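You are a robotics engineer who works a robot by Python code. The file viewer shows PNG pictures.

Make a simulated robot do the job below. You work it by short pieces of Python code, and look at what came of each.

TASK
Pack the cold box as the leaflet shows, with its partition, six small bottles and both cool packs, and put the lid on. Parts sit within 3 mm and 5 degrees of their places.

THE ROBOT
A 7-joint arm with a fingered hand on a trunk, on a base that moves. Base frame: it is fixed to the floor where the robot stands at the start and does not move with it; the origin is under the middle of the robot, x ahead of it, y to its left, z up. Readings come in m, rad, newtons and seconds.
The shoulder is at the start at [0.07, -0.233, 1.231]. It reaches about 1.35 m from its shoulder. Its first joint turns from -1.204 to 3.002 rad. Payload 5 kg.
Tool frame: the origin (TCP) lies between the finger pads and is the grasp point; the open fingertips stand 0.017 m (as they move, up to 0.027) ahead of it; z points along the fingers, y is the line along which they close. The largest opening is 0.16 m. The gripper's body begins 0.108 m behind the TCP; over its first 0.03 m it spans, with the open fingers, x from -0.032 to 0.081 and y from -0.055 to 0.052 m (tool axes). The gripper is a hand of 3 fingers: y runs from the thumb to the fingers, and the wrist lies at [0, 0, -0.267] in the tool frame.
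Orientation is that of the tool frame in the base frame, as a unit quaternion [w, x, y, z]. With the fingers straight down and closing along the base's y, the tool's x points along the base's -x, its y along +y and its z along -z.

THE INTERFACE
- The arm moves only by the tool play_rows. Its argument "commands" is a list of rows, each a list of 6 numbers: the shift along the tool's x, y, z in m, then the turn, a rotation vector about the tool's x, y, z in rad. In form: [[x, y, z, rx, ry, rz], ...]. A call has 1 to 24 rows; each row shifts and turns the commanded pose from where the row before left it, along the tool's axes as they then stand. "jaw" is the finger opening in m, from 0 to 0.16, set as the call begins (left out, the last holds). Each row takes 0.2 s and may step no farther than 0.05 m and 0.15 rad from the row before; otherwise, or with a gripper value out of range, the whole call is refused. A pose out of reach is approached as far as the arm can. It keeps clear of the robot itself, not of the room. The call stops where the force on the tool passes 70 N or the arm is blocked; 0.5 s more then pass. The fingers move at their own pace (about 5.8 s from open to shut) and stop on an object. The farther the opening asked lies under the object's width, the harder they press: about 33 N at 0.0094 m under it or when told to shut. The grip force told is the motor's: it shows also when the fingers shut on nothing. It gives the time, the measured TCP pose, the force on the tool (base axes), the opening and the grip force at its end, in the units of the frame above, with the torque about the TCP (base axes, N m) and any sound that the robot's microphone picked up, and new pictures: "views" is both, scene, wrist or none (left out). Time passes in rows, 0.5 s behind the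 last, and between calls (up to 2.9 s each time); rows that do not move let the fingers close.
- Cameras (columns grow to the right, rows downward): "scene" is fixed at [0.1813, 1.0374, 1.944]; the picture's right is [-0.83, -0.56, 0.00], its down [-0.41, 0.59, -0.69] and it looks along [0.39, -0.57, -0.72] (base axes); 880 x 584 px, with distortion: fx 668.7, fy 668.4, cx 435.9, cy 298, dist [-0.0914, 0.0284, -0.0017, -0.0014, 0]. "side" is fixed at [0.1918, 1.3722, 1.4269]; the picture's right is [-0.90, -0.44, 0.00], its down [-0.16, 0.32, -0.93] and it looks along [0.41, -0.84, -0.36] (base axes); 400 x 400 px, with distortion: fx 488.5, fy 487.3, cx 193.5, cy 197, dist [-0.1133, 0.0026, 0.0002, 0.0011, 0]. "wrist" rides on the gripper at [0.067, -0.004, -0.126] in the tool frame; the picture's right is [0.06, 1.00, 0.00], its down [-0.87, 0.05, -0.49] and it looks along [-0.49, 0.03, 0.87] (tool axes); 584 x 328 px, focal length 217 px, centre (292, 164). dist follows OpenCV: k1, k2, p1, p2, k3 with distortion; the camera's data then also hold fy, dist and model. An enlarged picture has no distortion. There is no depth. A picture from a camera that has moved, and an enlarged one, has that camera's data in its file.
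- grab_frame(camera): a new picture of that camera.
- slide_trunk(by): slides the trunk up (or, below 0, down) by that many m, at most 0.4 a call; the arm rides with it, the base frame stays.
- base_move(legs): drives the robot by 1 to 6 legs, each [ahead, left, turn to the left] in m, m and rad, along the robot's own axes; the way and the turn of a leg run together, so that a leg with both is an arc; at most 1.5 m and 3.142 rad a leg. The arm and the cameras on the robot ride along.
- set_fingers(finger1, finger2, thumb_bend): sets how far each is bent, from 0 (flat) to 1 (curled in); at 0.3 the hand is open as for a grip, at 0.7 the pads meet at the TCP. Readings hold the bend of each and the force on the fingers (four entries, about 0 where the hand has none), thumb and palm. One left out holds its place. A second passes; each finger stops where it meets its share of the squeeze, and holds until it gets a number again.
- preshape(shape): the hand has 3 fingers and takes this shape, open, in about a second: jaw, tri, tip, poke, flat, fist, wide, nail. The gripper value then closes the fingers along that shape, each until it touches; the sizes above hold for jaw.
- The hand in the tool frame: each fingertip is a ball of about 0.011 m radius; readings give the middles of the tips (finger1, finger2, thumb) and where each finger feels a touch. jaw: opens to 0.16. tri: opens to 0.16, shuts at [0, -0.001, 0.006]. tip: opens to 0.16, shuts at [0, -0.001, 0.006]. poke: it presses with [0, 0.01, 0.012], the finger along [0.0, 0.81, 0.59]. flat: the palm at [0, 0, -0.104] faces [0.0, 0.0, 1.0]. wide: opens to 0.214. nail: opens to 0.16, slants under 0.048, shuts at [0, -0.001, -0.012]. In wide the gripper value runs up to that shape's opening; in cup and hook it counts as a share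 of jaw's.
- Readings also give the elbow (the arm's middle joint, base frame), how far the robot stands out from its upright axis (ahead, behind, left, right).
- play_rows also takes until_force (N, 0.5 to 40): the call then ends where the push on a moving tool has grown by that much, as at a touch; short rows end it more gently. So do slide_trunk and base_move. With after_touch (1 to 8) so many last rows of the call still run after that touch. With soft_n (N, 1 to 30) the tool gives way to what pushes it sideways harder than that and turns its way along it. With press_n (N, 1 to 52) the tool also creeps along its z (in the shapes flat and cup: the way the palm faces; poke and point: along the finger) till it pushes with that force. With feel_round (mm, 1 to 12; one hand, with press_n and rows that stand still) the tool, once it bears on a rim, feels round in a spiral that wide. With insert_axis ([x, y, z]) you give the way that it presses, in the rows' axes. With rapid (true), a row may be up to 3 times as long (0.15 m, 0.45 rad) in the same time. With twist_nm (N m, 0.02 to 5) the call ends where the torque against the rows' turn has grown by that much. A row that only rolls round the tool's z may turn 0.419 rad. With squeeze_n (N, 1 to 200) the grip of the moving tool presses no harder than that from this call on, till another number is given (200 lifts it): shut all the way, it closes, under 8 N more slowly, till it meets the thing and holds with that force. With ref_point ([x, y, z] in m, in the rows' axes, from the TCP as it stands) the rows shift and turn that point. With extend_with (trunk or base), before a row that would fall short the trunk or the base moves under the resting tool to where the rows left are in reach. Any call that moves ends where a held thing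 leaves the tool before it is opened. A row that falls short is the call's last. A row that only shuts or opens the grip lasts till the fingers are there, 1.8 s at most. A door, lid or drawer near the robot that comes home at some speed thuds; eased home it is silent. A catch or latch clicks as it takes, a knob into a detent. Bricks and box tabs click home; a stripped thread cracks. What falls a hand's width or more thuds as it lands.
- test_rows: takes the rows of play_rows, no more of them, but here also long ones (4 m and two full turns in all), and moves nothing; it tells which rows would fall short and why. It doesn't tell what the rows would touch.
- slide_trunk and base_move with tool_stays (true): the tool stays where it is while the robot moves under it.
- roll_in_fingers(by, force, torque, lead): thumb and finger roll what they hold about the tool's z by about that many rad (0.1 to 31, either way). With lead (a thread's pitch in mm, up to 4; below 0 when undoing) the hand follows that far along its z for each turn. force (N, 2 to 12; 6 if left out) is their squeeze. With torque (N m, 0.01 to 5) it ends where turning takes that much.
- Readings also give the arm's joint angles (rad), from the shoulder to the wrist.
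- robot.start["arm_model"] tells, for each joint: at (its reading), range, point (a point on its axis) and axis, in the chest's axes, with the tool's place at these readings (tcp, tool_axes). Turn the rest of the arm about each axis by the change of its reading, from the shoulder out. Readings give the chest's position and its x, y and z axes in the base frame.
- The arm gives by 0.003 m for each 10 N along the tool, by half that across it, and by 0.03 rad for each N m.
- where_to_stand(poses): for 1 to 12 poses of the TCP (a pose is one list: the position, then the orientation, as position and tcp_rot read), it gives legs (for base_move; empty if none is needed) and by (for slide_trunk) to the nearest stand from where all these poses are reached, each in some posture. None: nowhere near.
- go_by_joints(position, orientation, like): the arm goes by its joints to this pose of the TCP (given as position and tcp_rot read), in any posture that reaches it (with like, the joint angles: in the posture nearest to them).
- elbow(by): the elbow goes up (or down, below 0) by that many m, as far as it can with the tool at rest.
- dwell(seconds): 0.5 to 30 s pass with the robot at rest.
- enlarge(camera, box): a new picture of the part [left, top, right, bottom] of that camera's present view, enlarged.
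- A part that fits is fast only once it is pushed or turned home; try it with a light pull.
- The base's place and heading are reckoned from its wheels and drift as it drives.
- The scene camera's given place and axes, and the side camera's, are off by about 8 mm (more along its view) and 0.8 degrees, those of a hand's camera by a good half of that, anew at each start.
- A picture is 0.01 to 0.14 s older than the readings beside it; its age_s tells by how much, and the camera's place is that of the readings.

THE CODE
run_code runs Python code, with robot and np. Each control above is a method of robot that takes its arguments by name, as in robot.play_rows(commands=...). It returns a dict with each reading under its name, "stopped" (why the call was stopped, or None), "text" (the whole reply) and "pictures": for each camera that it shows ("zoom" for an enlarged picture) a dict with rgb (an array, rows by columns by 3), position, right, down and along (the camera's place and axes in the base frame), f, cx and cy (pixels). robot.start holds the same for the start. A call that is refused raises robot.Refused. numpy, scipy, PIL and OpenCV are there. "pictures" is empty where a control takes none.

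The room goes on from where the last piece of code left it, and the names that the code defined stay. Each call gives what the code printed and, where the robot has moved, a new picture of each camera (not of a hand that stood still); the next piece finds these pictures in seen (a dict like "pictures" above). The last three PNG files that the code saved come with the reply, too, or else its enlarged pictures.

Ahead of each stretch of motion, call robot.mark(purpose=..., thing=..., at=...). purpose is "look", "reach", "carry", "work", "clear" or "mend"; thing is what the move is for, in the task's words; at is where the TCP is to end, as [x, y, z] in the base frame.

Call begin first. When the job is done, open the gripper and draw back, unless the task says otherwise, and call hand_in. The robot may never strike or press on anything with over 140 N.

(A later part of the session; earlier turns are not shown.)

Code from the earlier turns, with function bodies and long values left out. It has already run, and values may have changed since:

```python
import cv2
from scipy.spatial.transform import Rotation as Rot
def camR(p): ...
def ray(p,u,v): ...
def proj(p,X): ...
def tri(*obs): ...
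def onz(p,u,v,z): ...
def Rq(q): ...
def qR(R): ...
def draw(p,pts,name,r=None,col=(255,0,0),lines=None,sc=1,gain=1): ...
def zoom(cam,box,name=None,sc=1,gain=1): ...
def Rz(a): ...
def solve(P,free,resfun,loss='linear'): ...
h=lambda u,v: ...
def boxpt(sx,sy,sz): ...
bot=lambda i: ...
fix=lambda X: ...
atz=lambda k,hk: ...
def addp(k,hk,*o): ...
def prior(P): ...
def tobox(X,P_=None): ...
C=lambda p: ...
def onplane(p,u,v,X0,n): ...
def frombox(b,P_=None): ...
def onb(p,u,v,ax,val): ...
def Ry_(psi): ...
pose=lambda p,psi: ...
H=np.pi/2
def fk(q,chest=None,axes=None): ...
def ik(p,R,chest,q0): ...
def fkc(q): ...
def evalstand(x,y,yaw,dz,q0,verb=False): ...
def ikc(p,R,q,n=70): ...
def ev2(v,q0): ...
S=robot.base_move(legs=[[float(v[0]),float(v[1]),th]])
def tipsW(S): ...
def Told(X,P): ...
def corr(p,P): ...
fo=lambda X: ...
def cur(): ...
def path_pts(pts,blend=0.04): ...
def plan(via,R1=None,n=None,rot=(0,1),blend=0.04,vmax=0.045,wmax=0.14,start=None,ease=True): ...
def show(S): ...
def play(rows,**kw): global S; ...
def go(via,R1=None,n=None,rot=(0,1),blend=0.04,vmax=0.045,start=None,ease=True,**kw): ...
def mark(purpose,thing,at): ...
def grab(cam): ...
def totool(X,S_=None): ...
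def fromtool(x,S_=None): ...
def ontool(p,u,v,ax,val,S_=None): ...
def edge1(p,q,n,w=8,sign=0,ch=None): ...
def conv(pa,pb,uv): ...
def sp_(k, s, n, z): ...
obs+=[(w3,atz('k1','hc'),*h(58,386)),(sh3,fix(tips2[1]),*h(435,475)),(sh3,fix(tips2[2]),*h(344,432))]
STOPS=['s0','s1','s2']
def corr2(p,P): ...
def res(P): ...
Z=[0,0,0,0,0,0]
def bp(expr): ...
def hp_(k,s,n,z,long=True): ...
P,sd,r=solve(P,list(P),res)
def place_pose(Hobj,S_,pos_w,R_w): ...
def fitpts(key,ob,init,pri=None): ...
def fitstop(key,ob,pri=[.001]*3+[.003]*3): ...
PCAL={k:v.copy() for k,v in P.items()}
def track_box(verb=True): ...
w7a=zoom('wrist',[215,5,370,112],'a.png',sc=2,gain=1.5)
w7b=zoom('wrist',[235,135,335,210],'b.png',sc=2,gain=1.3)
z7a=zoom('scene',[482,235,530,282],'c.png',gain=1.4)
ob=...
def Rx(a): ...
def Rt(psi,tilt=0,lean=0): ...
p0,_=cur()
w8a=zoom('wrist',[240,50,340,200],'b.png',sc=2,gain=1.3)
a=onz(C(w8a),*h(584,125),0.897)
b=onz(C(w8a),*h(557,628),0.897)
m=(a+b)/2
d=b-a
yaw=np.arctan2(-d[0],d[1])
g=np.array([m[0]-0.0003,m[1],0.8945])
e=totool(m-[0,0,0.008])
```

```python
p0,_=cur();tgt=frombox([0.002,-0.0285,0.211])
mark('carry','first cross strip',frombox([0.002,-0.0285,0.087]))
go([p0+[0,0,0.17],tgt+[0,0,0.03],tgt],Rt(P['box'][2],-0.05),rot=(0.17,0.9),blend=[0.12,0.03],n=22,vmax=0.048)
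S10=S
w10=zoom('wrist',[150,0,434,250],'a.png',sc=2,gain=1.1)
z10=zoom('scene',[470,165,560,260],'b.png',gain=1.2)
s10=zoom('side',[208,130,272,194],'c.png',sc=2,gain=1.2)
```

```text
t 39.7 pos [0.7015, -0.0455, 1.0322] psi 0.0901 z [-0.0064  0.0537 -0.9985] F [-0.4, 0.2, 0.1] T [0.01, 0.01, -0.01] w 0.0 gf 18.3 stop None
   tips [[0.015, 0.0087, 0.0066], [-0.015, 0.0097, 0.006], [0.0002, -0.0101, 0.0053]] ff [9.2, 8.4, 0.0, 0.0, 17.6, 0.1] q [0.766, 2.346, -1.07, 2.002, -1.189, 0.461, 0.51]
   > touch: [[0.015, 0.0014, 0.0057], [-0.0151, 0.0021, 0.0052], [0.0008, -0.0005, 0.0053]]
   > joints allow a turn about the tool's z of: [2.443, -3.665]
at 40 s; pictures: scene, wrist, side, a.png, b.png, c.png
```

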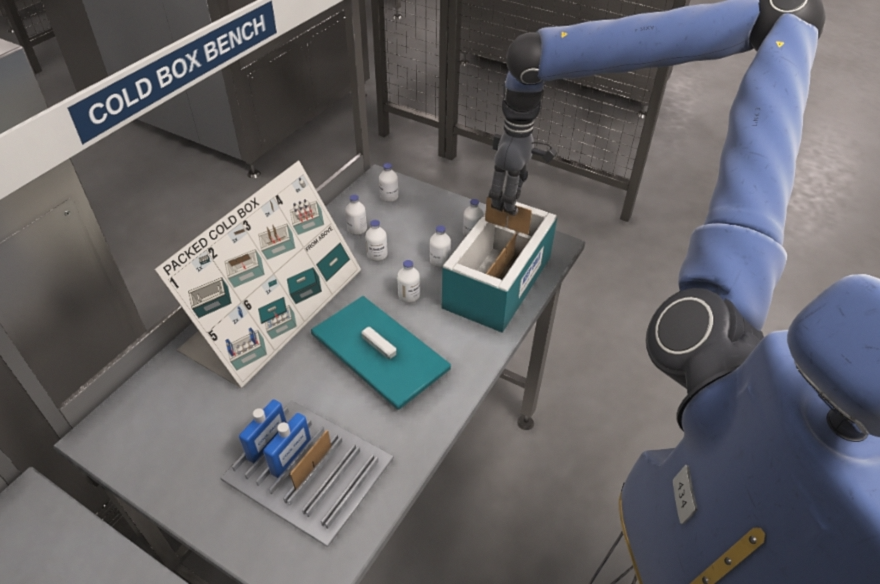

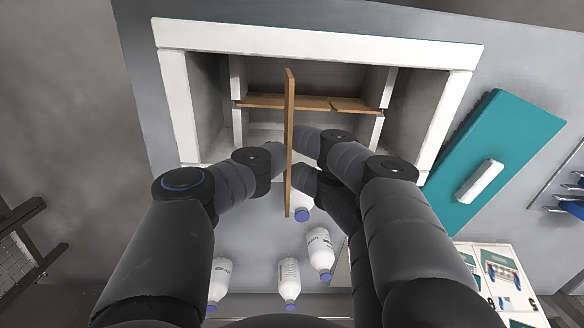

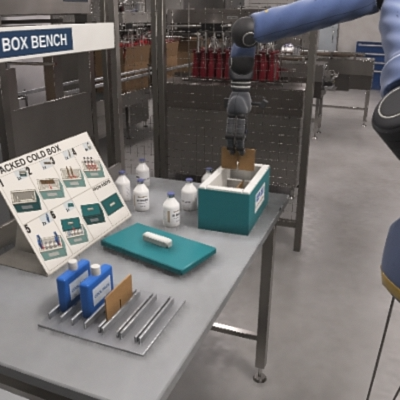

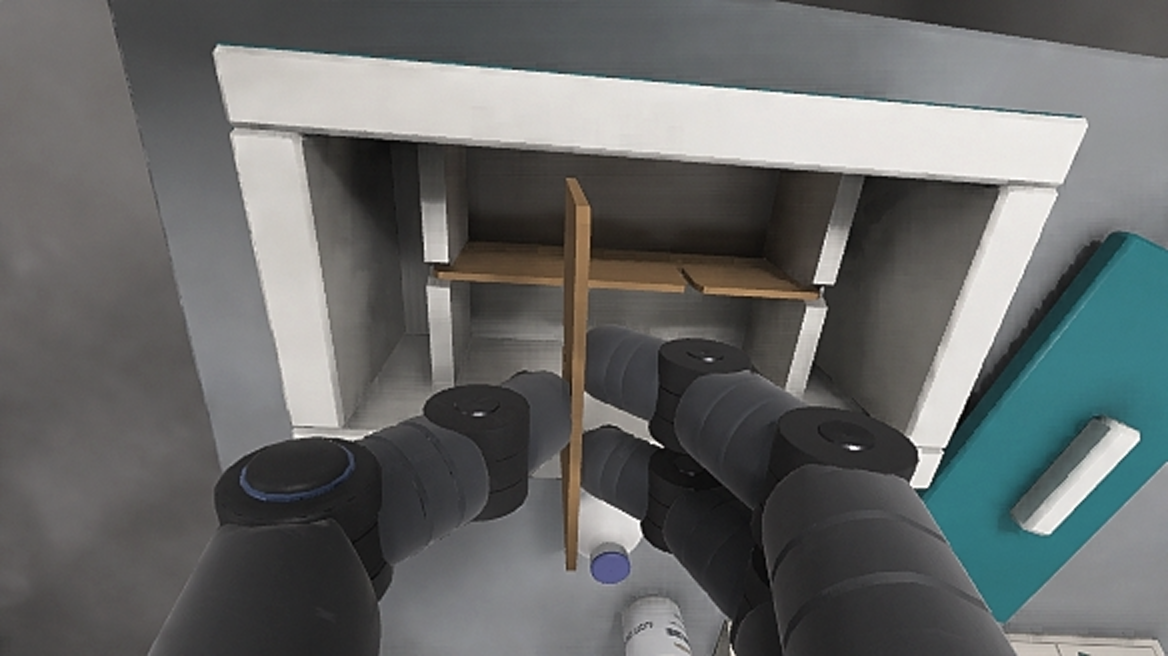

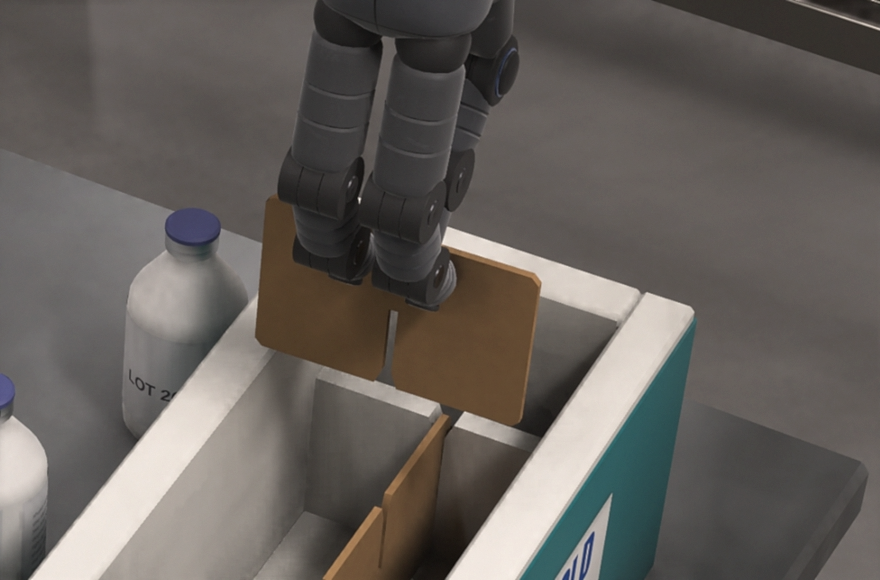

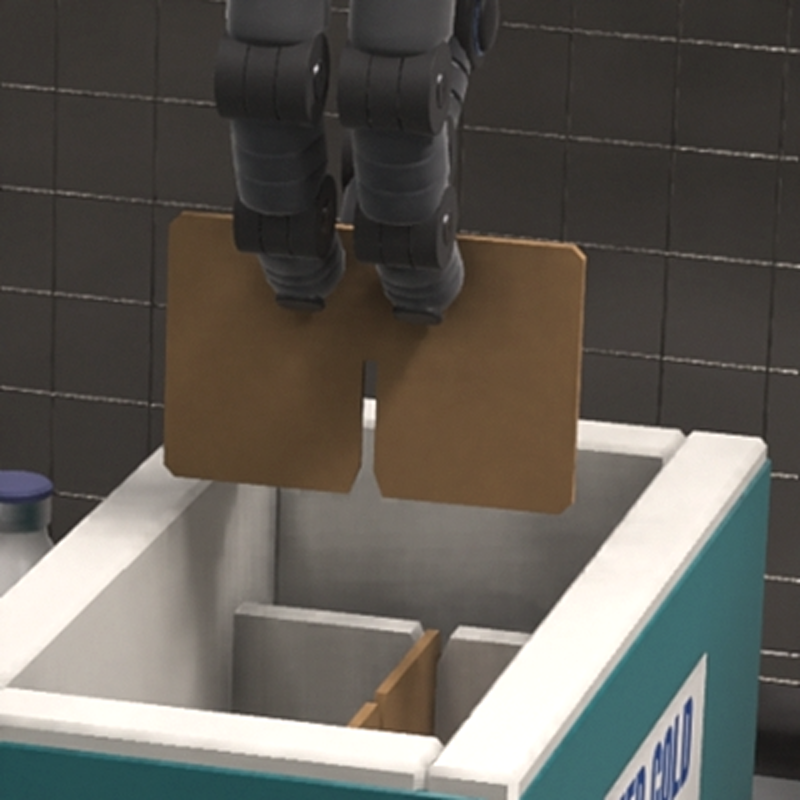

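```python
w10a=zoom('wrist',[222,50,402,150],'a.png',sc=2,gain=1.2)
w10b=zoom('wrist',[262,58,320,115],'b.png',sc=2,gain=1.3)
w10c=zoom('wrist',[190,190,350,320],'c.png',sc=2,gain=1.2)
```

```text
at 40 s; pictures: a.png, b.png, c.png
```

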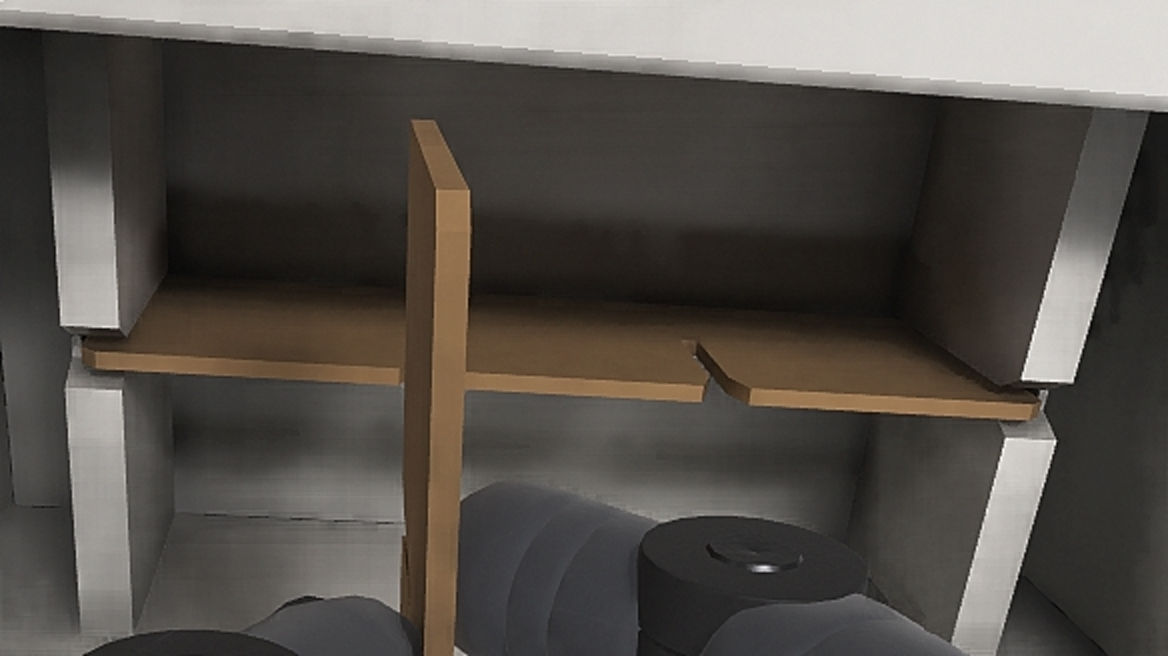

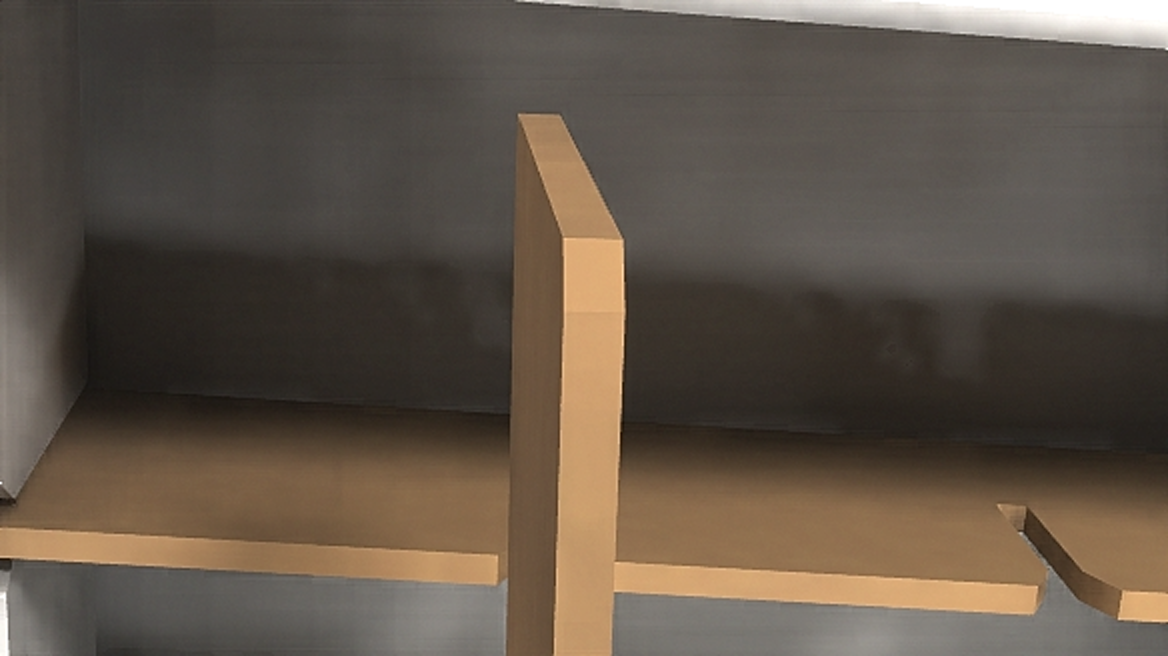

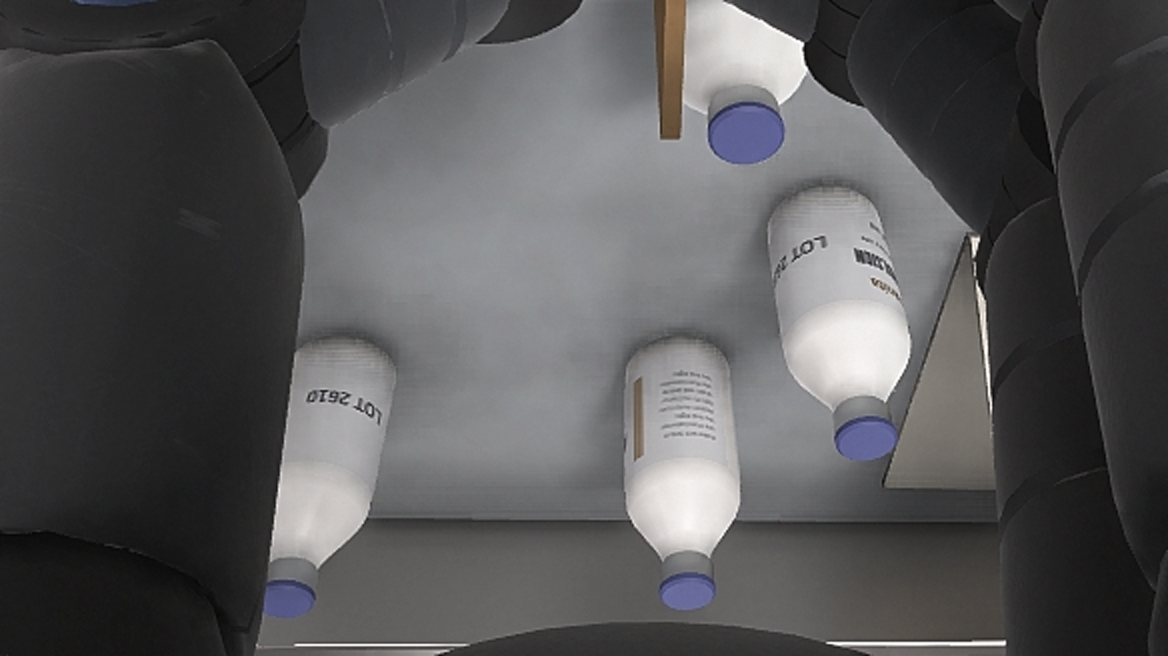

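```python
dbox=P['box']-PCAL['box']
def bpd(expr,d):
    f=bp(expr);d=d.copy()
    return lambda P:f(dict(P,box=P['box']+d))
n2=len(obs)
for p in (w10,w10a,w10b,w10c): p['stop']='s10'
w10b['sig']=2.5;z10['sig']=1.5
P['s10']=np.zeros(6);STOPS.append('s10')
for p,e,u,v in [(w10a,'-mo,-r1,rh',60,325),(w10a,'-mo,-r0,rh',119,328),(w10a,'mo,-r1,rh',65,388),(w10a,'mo,-r0,rh',122,391),(w10a,'-mo,r0,rh',1021,380),(w10a,'-mo,r1,rh',1073,383),(w10a,'mo,r0,rh',1006,437),(w10a,'mo,r1,rh',1056,440),(w10a,'wx,-r0,fl',174,513)]:
    obs.append((p,bpd(e,dbox),*h(u,v)))
obs+=[(w10c,bot(1),*h(746,135)),(w10c,bot(3),*h(866,440)),(w10c,bot(4),*h(688,594)),(w10c,bot(5),*h(286,602))]
P['HC']=np.r_[S['position'],0,0,0.085-H]
hc_=lambda k,s,n,z:hp_(k,s,n,z,False)
for p,s,n,z,u,v in [(s10,'Lh',-1,'-c',169,226),(s10,'Lh-c',-1,'0',179,215),(s10,'-Lh+c',-1,'0',571,248),(s10,'-Lh',-1,'-c',582,261),(s10,'-Lh',-1,'c-Hs',572,504),(s10,'-Lh+c',-1,'-Hs',561,514),(s10,'Lh',-1,'c-Hs',164,464),(s10,'Lh-c',-1,'-Hs',174,476),(s10,'m',-1,'-Hs',350,493),(s10,'-m',-1,'-Hs',383,496),
 (w10b,'-Lh',0,'c-Hs',539,114),(w10b,'-Lh',0,'-c',593,238),(w10b,'-Lh+c',0,'0',594,313),(w10c,'Lh-c',0,'0',670,138)]:
    obs.append((p,hc_('HC',s,n,z),*h(u,v)))
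for s,z,u,v in [('-Lh','-c',536,290),('-Lh+c','0',530,279),('-Lh','c-Hs',520,420),('-Lh+c','-Hs',511,424),('Lh','c-Hs',256,337),('Lh-c','-Hs',262,345),('m','-Hs',375,381),('-m','-Hs',395,387)]:
    obs.append((z10,hc_('HC',s,-1,z),u,v))
P['box']=PCAL['box'].copy()
FREE=list(PCAL);FREE=[k for k in FREE if k not in('H2','s6')]+['s10','HC']
P,sd,r=solve(P,FREE,res)
PCAL={k:v.copy() for k,v in P.items()};P['box']=P['box']+dbox
for k in ['c_scene','c_side','c_wrist','box','bs','bi','zt','hp','bh','dim','HC','C2','k1','k2','hc','b0','b1','b2','b3','b4','b5']+STOPS: print(k,P[k],sd[k])
print(np.round(r.fun[2*n2:2*len(obs)],1))
for s,z in [('0','0'),('0','-Hs'),('Lh','0'),('-Lh','0'),('Lh','-Hs'),('-Lh','-Hs')]: print(s,z,'box',tobox(hc_('HC',s,0,z)(P)),'tool',totool(hc_('HC',s,0,z)(P)))
for uv in [(95,359),(398,376),(702,393),(749,396),(1032,411)]: print(tobox(onz(corr2(w10a,P),*h(*uv),P['zt'][0]+0.0893)))
```

```text
c_scene [ 0.0027 -0.0009  0.0106 -0.0079 -0.0038  0.0085] [0.0034 0.0023 0.0023 0.0014 0.0019 0.0018]
c_side [ 0.0021 -0.0019  0.0113 -0.0092 -0.0069 -0.0037] [0.0037 0.0014 0.0027 0.001  0.0021 0.0015]
c_wrist [ 0.002  -0.0007 -0.0087 -0.0039 -0.0034 -0.0003] [0.0004 0.0004 0.0006 0.0017 0.0019 0.0016]
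box [ 0.6933 -0.0141  0.085 ] [0.0006 0.0006 0.0015]
bs [0.154  0.2839 0.1278] [0.0005 0.0007 0.0006]
bi [0.0542 0.0827 0.0925 0.0892 0.0055 0.0192 0.0524 0.1214 0.1347] [0.0002 0.0003 0.0003 0.0005 0.0001 0.0008 0.0003 0.0004 0.0006]
zt [0.8215] [0.0007]
hp [0.0062] [0.0007]
bh [0.1034] [0.0006]
dim [0.0893 0.0535 0.0031 0.0044 0.0032 0.0755 0.0279] [0.0002 0.0002 0.0001 0.0001 0.0002 0.0007 0.0001]
HC [ 0.7015 -0.0449  1.0341 -0.0089 -0.0131 -1.458 ] [0.0006 0.0006 0.0005 0.0044 0.005  0.0039]
C2 [ 0.7224  0.6207  0.0474 -0.0015] [0.0006 0.0006 0.005  0.0197]
k1 [0.7761 0.6225] [0.0007 0.0007]
k2 [0.8336 0.6254] [0.0009 0.0008]
hc [0.11] [0.0009]
b0 [0.8433 0.1428] [0.0008 0.001 ]
b1 [0.8498 0.0009] [0.0008 0.0008]
b2 [ 0.837 -0.132] [0.0011 0.0015]
b3 [0.9903 0.0706] [0.001 0.001]
b4 [1.0938 0.0208] [0.0011 0.0012]
b5 [ 1.1062 -0.1364] [0.0012 0.0013]
s0 [ 0.0002 -0.0002 -0.0003  0.001   0.0003 -0.0005] [0.0007 0.0006 0.0006 0.0015 0.0017 0.0017]
s1 [ 0.0001 -0.0003 -0.0003 -0.0008 -0.0007 -0.0001] [0.0006 0.0006 0.0007 0.0015 0.0016 0.0018]
s2 [-0.0004 -0.0007 -0.0002 -0.0012  0.0011 -0.0001] [0.0005 0.0006 0.0005 0.0018 0.0018 0.0017]
s4 [ 0.0001 -0.0009  0.0004 -0.0015 -0.0007  0.0016] [0.0005 0.0006 0.0005 0.0017 0.0016 0.0015]
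s10 [ 0.0007 -0.0002 -0.0001 -0.0005 -0.0013 -0.0003] [0.0006 0.0005 0.0005 0.0015 0.0017 0.0015]
[ 0.6  0.1 -0.4  0.2  0.2  0.  -0.4 -0.   0.6 -0.5  0.  -0.6  0.4  0.1  0.2 -0.1  0.2  0.2 -0.6  0.4 -0.1  0.3 -0.1  0.1 -0.4 -0.1 -0.4  0.1  0.4
  0.2  0.2 -0.   0.5 -0.1  0.2 -0.6 -0.3 -0.5 -0.1 -0.2  0.5 -0.  -0.4 -0.2 -0.1 -0.1 -1.   0.1  0.3  0.5  0.4  0.2 -0.1 -0.9  1.  -1.4  0.3 -0.1
 -0.6  1.2 -0.3  1.  -0.6 -0.6  0.  -0.2 -0.5  0.1  0.6  0.8]
0 0 box [ 0.0055 -0.0314  0.2126] tool [-0.      0.0007 -0.0019]
0 -Hs box [ 0.0057 -0.0324  0.1432] tool [-0.0003 -0.004   0.0673]
Lh 0 box [ 0.059  -0.0299  0.2127] tool [-0.0535  0.0019 -0.002 ]
-Lh 0 box [-0.0479 -0.0329  0.2125] tool [ 0.0534 -0.0005 -0.0017]
Lh -Hs box [ 0.0591 -0.0309  0.1434] tool [-0.0537 -0.0028  0.0672]
-Lh -Hs box [-0.0478 -0.0338  0.1431] tool [ 0.0532 -0.0053  0.0675]
[ 0.     -0.087   0.0893]
[ 0.0002 -0.0331  0.0893]
[0.0003 0.023  0.0893]
[0.0004 0.0318 0.0893]
[0.0003 0.0862 0.0893]
at 40 s; pictures: none, as the robot has not moved
```

```python
def efit(key,segs,init,pri,w=(7,3),camkey=False,thr=3,verb=True):
    Q=dict(P);Q[key]=np.array(init,float)
    for ww in w:
        E=[]
        for p,fa,fb,n,ch in segs:
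            c=corr2(p,Q);a,b=proj(c,[fa(Q),fb(Q)]);t=(b-a)/np.linalg.norm(b-a);nn=np.array([-t[1],t[0]]);pts=[]
            for u in np.linspace(0.05,0.95,n):
                e,m=edge1(p,a+(b-a)*u,nn,ww,0,ch)
                if e is not None and m>thr: pts.append(e)
            if len(pts)>1: E.append((p,c,fa,fb,np.array(pts)))
        def rf(Q):
            r=[]
            for p,c,fa,fb,pts in E:
                if camkey: c=corr2(p,Q)
                a,b=proj(c,[fa(Q),fb(Q)]);t=(b-a)/np.linalg.norm(b-a);r.append((pts-a)@np.array([-t[1],t[0]])/0.7)
            return np.r_[np.concatenate(r),(Q[key]-init)/np.array(pri)]
        Q,sd,r=solve(Q,[key],rf,loss='cauchy')
    P[key]=Q[key]
    if verb: print(key,Q[key],'n',len(r.fun),'med',np.median(np.abs(r.fun)).round(2))
def carried(Hobj,Sa,Sb):
    dR=Rq(Sb['tcp_rot'])@Rq(Sa['tcp_rot']).T
    return np.r_[Sb['position']+dR@(Hobj[:3]-Sa['position']),cv2.Rodrigues(dR@cv2.Rodrigues(np.array(Hobj[3:]))[0])[0][:,0]]
BR=[1.5,0,-1.5]
def cross_track(key,init,low=True,lowz='c-Hs',save=True):
    w=zoom('wrist',[240,55,340,225]);z=zoom('scene',[470,185,550,280]);s=zoom('side',[208,140,272,204])
    f=lambda s_,n,z_:hc_(key,s_,n,z_)
    segs=[(s,f('Lh',-1,'-c'),f('Lh',-1,lowz),12,BR),(s,f('-Lh',1,'-c'),f('-Lh',1,lowz),12,BR),(z,f('Lh',-1,'-c'),f('Lh',-1,lowz),12,BR),(z,f('-Lh',1,'-c'),f('-Lh',1,lowz),12,BR),
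      (s,f('-Lh+c',1,'0'),f('-0.028',1,'0'),8,BR),(s,f('Lh-c',1,'0'),f('0.041',1,'0'),5,BR),(z,f('-Lh+c',1,'0'),f('-0.025',1,'0'),8,BR),
      (w,f('-Lh+c',-1,'0'),f('Lh-c',-1,'0'),20,BR),(w,f('-Lh+c',1,'-Hs'),f('Lh-c',1,'-Hs'),20,BR)]
    if low: segs+=[(p,f(a,-1,'-Hs'),f(b,-1,'-Hs'),8,BR) for p in (s,z) for a,b in (('Lh-c','m'),('-m','c-Lh'))]
    efit(key,segs,init,[.003]*3+[.02]*3)
    for s_,z_ in [('0','0'),('0','-Hs'),('Lh','0'),('-Lh','0')]: print(s_,z_,'box',tobox(f(s_,0,z_)(P)),'tool',totool(f(s_,0,z_)(P)))
    cs=[f(a,n,b)(P) for n in (-1,) for a,b in [('Lh','-c'),('Lh-c','0'),('c-Lh','0'),('-Lh','-c'),('-Lh','c-Hs'),('c-Lh','-Hs'),('Lh-c','-Hs'),('Lh','c-Hs')]]
    if save:
        draw(C(w),cs,'a.png',sc=2,gain=1.3);draw(C(z),cs,'b.png',gain=1.3);draw(C(s),cs,'c.png',sc=2,gain=1.2)
    return w,z,s
_=cross_track('T0',P['HC'],save=False)
RC=Rz(P['box'][2]-H)
pa,Ra=place_pose(P['HC'],S10,frombox([0.0002,-0.0286,0.2045]),RC)
go([pa],Ra,n=3)
S11=S
_=cross_track('T1',carried(P['HC'],S10,S))
```

```text
T0 [ 0.7017 -0.0458  1.0338 -0.0009 -0.0071 -1.4548] n 142 med 0.23
0 0 box [ 0.0057 -0.0323  0.2123] tool [-0.0002 -0.0003 -0.0016]
0 -Hs box [ 0.0059 -0.0327  0.1429] tool [-0.0006 -0.0044  0.0677]
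Lh 0 box [ 0.0591 -0.0307  0.2125] tool [-0.0536  0.0011 -0.0018]
-Lh 0 box [-0.0478 -0.034   0.2121] tool [ 0.0533 -0.0017 -0.0014]
t 40.6 pos [0.6937, -0.0423, 1.0234] psi 0.0605 z [-0.016   0.0675 -0.9976] F [0.0, 0.5, -0.2] T [0.01, 0.01, -0.04] w 0.0 gf 18.0 stop None
   tips [[0.015, 0.0087, 0.0066], [-0.015, 0.0097, 0.006], [0.0002, -0.0101, 0.0053]] ff [9.2, 8.4, 0.0, 0.1, 17.6, 0.0] q [0.784, 2.346, -1.091, 2.016, -1.182, 0.461, 0.545]
   > touch: [[0.0153, 0.0013, 0.0067], [-0.0148, 0.0022, 0.0054], [-0.0004, -0.0006, 0.0049]]
   > joints allow a turn about the tool's z of: [2.443, -3.665]
T1 [ 0.694  -0.0431  1.0252  0.006   0.0123 -1.4855] n 140 med 0.3
0 0 box [-0.0018 -0.029   0.2037] tool [-0.0002 -0.0007 -0.0019]
0 -Hs box [-0.002  -0.0281  0.1344] tool [-0.0008 -0.0046  0.0674]
Lh 0 box [ 0.0517 -0.0289  0.2035] tool [-0.0537  0.0007 -0.0022]
-Lh 0 box [-0.0552 -0.029   0.2039] tool [ 0.0532 -0.0021 -0.0015]
at 41 s; pictures: scene, wrist, side, a.png, b.png, c.png
```

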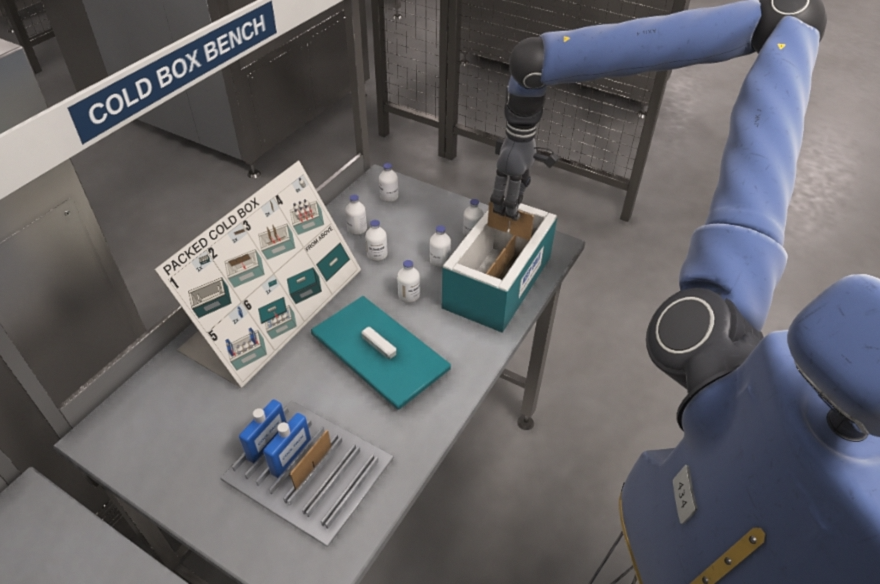

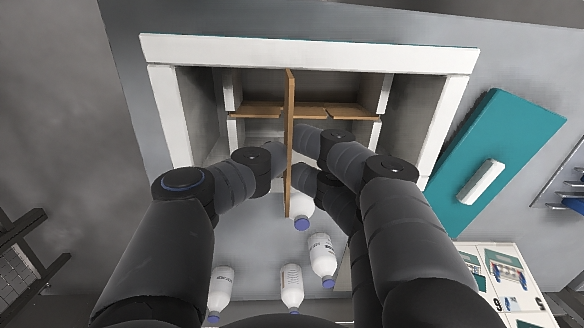

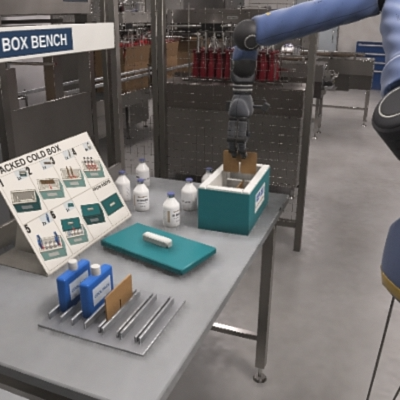

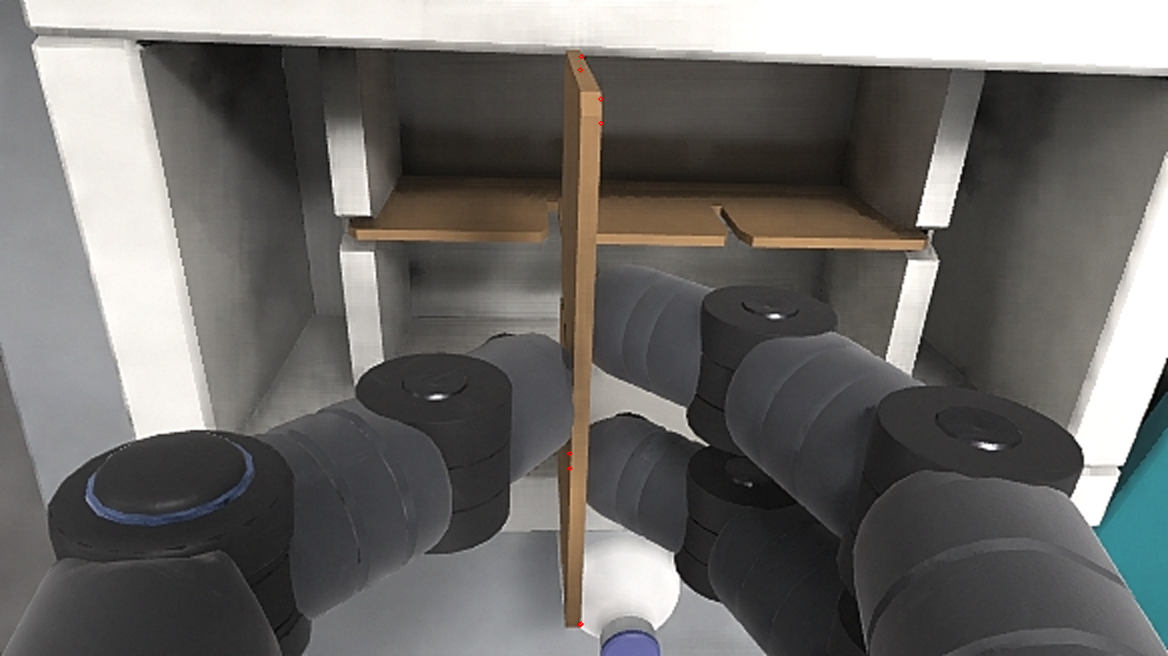

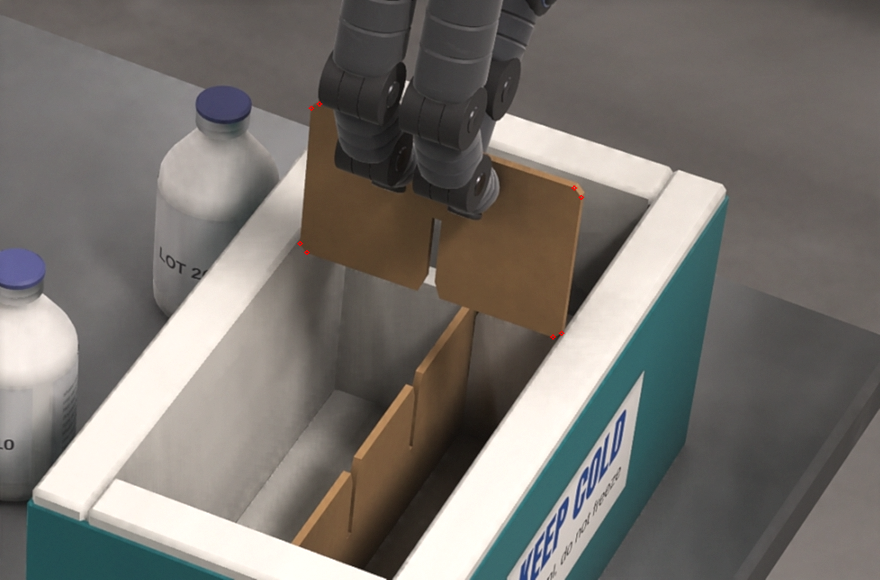

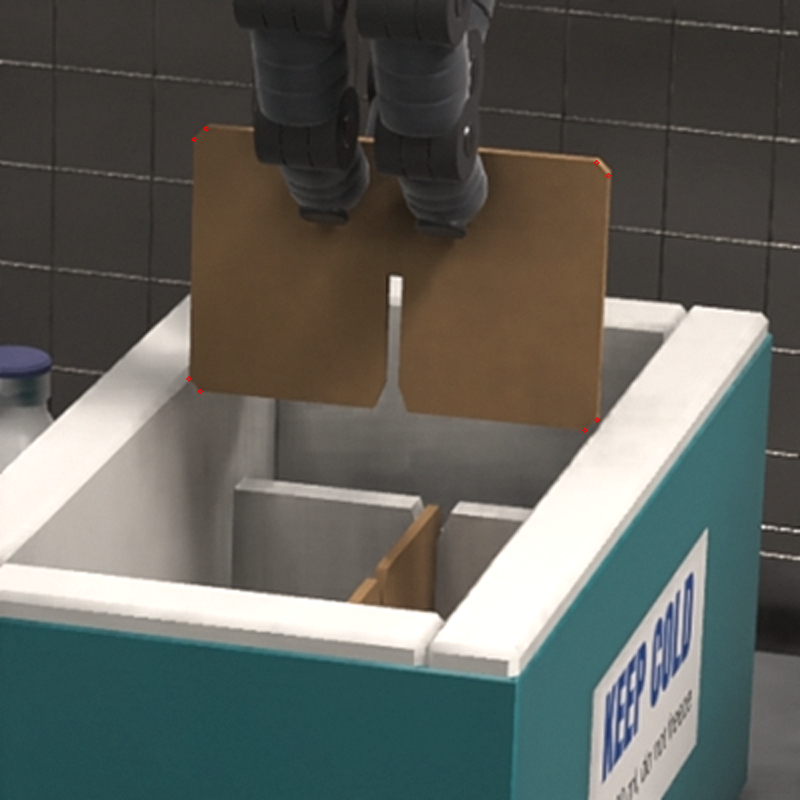

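```python
p0,_=cur();RB=Rz(P['box'][2])
d=RB@np.array([0.0012,0,0])
go([p0+d+[0,0,-0.002],p0+d+[0,0,-0.072]],n=16,blend=0.002,until_force=4)
S12=S
_=cross_track('T2',carried(P['T1'],S11,S),low=False,lowz='-0.02')
track_box()
```

```text
t 44.2 pos [0.6967, -0.0427, 0.9515] psi 0.0605 z [-0.018   0.0674 -0.9976] F [0.0, 0.2, 0.3] T [-0.01, 0.0, -0.02] w 0.0 gf 17.8 stop None
   tips [[0.015, 0.0087, 0.0066], [-0.015, 0.0097, 0.006], [0.0002, -0.0101, 0.0053]] ff [9.2, 8.4, 0.0, 0.0, 17.6, 0.0] q [0.808, 2.283, -1.211, 2.025, -1.1, 0.363, 0.564]
   > touch: [[0.0149, 0.0005, 0.0049], [-0.0148, 0.002, 0.005], [-0.0002, -0.0007, 0.0052]]
   > joints allow a turn about the tool's z of: [2.443, -3.665]
T2 [ 0.6967 -0.0419  0.9546  0.0009  0.0087 -1.4878] n 74 med 0.15
0 0 box [ 0.001  -0.028   0.1331] tool [-0.      0.001  -0.0031]
0 -Hs box [ 0.0007 -0.0275  0.0638] tool [-0.0006 -0.0033  0.0661]
Lh 0 box [ 0.0545 -0.0281  0.1329] tool [-0.0535  0.0022 -0.0035]
-Lh 0 box [-0.0524 -0.0279  0.1334] tool [ 0.0534 -0.0002 -0.0027]
box [ 0.6933 -0.0141  0.0849] moved [ 0.0014  0.     -0.0002] n 13 rms 0.26
at 44 s; pictures: scene, wrist, side, a.png, b.png, c.png
```

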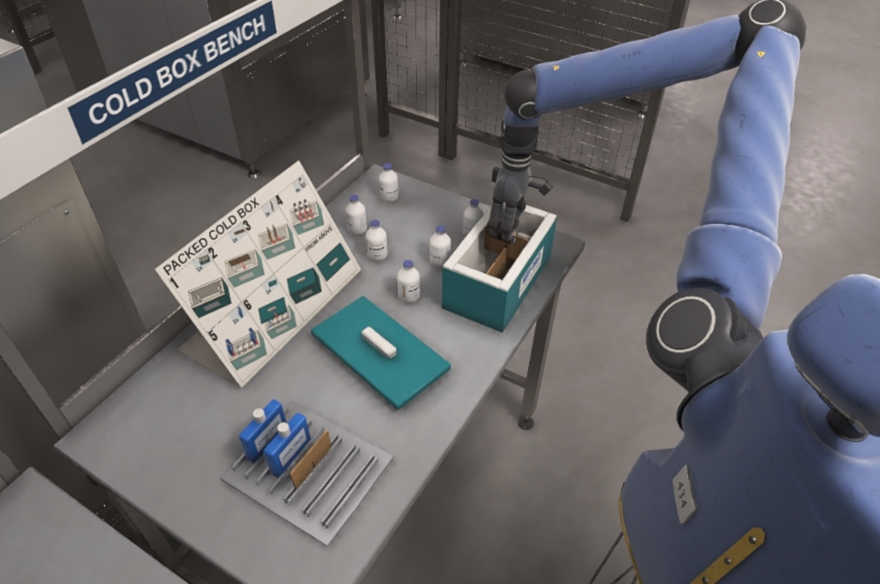

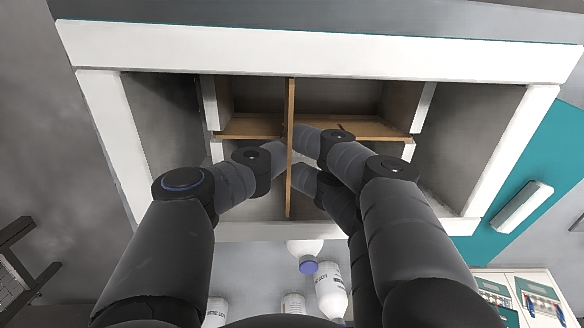

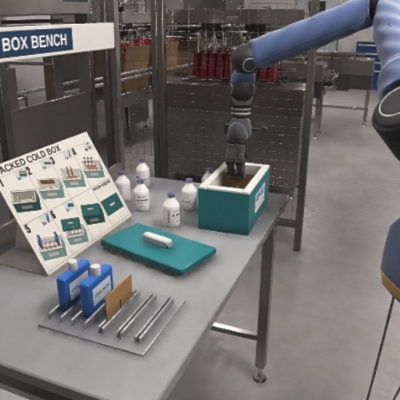

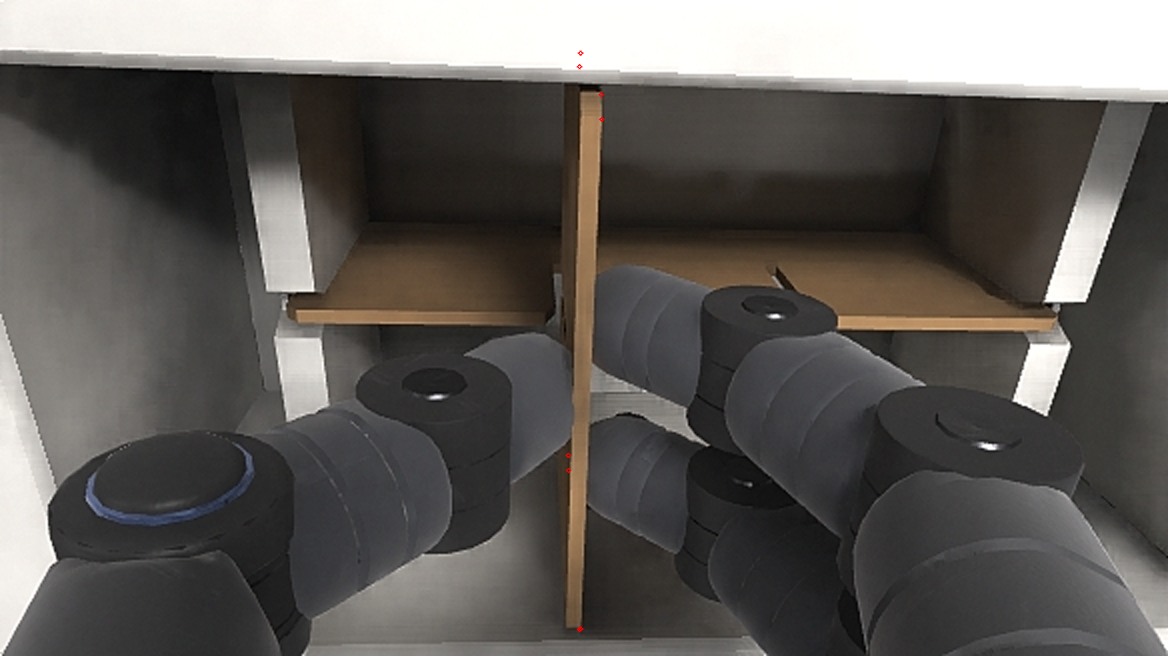

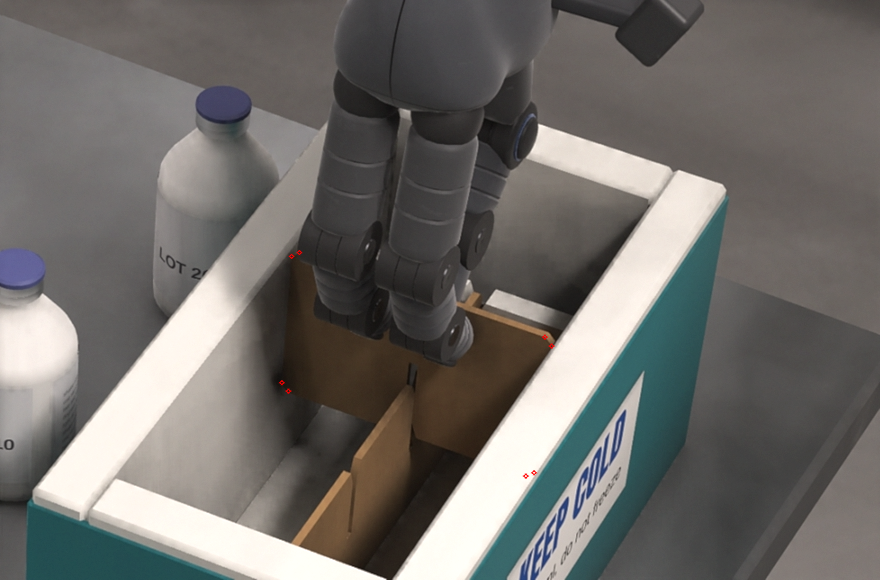

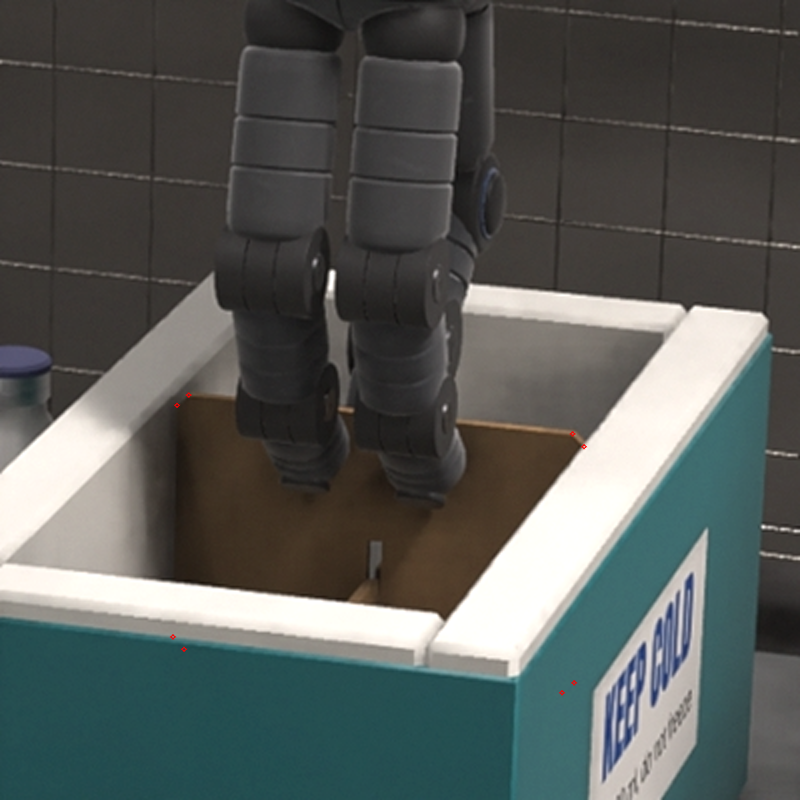

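```python
p0,_=cur()
mark('carry','first cross strip',p0+[0,0,-0.02])
go([p0+[0,0,-0.02]],n=5,until_force=4)
if not S['stopped']:
    p0,_=cur();mark('clear','first cross strip',p0+[0,0,0.05])
    play([Z,Z]+plan([p0+[0,0,0.05]],n=3),jaw=0.013)
S13=S
w13=zoom('wrist',[200,55,400,200],'a.png',sc=2,gain=1.3)
z13=zoom('scene',[470,195,550,280],'b.png',gain=1.3)
s13=zoom('side',[208,140,272,204],'c.png',sc=2,gain=1.2)
track_box()
```

```text
t 45.5 pos [0.6963, -0.0435, 0.9325] psi 0.0605 z [-0.016   0.0675 -0.9976] F [0.0, 0.1, -0.7] T [-0.03, 0.02, 0.03] w 0.0 gf 18.0 stop None
   tips [[0.015, 0.0087, 0.0066], [-0.015, 0.0097, 0.006], [0.0002, -0.0101, 0.0053]] ff [9.1, 8.4, 0.0, 0.0, 17.6, 0.1] q [0.813, 2.269, -1.248, 2.025, -1.075, 0.339, 0.565]
   > touch: [[0.0154, 0.0012, 0.0062], [-0.0152, 0.0018, 0.0052], [0.0003, -0.0004, 0.0047]]
   > joints allow a turn about the tool's z of: [2.443, -3.665]
t 47.7 pos [0.6955, -0.0411, 0.984] psi 0.0602 z [-0.0079  0.0638 -0.9979] F [-0.7, 0.6, 0.3] T [0.0, 0.01, 0.03] w 0.0129 gf 0.1 stop None
   tips [[0.0149, 0.0173, 0.0059], [-0.0147, 0.0165, 0.0063], [0.0, -0.0195, 0.0048]] ff [0.0, 0.0, 0.0, 0.0, 0.1, 0.0] q [0.805, 2.313, -1.159, 2.026, -1.136, 0.401, 0.557]
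   > joints allow a turn about the tool's z of: [2.443, -3.665]
box [ 0.6933 -0.0141  0.0848] moved [ 0.0014  0.     -0.0002] n 13 rms 0.26
at 48 s; pictures: scene, wrist, side, a.png, b.png, c.png
```

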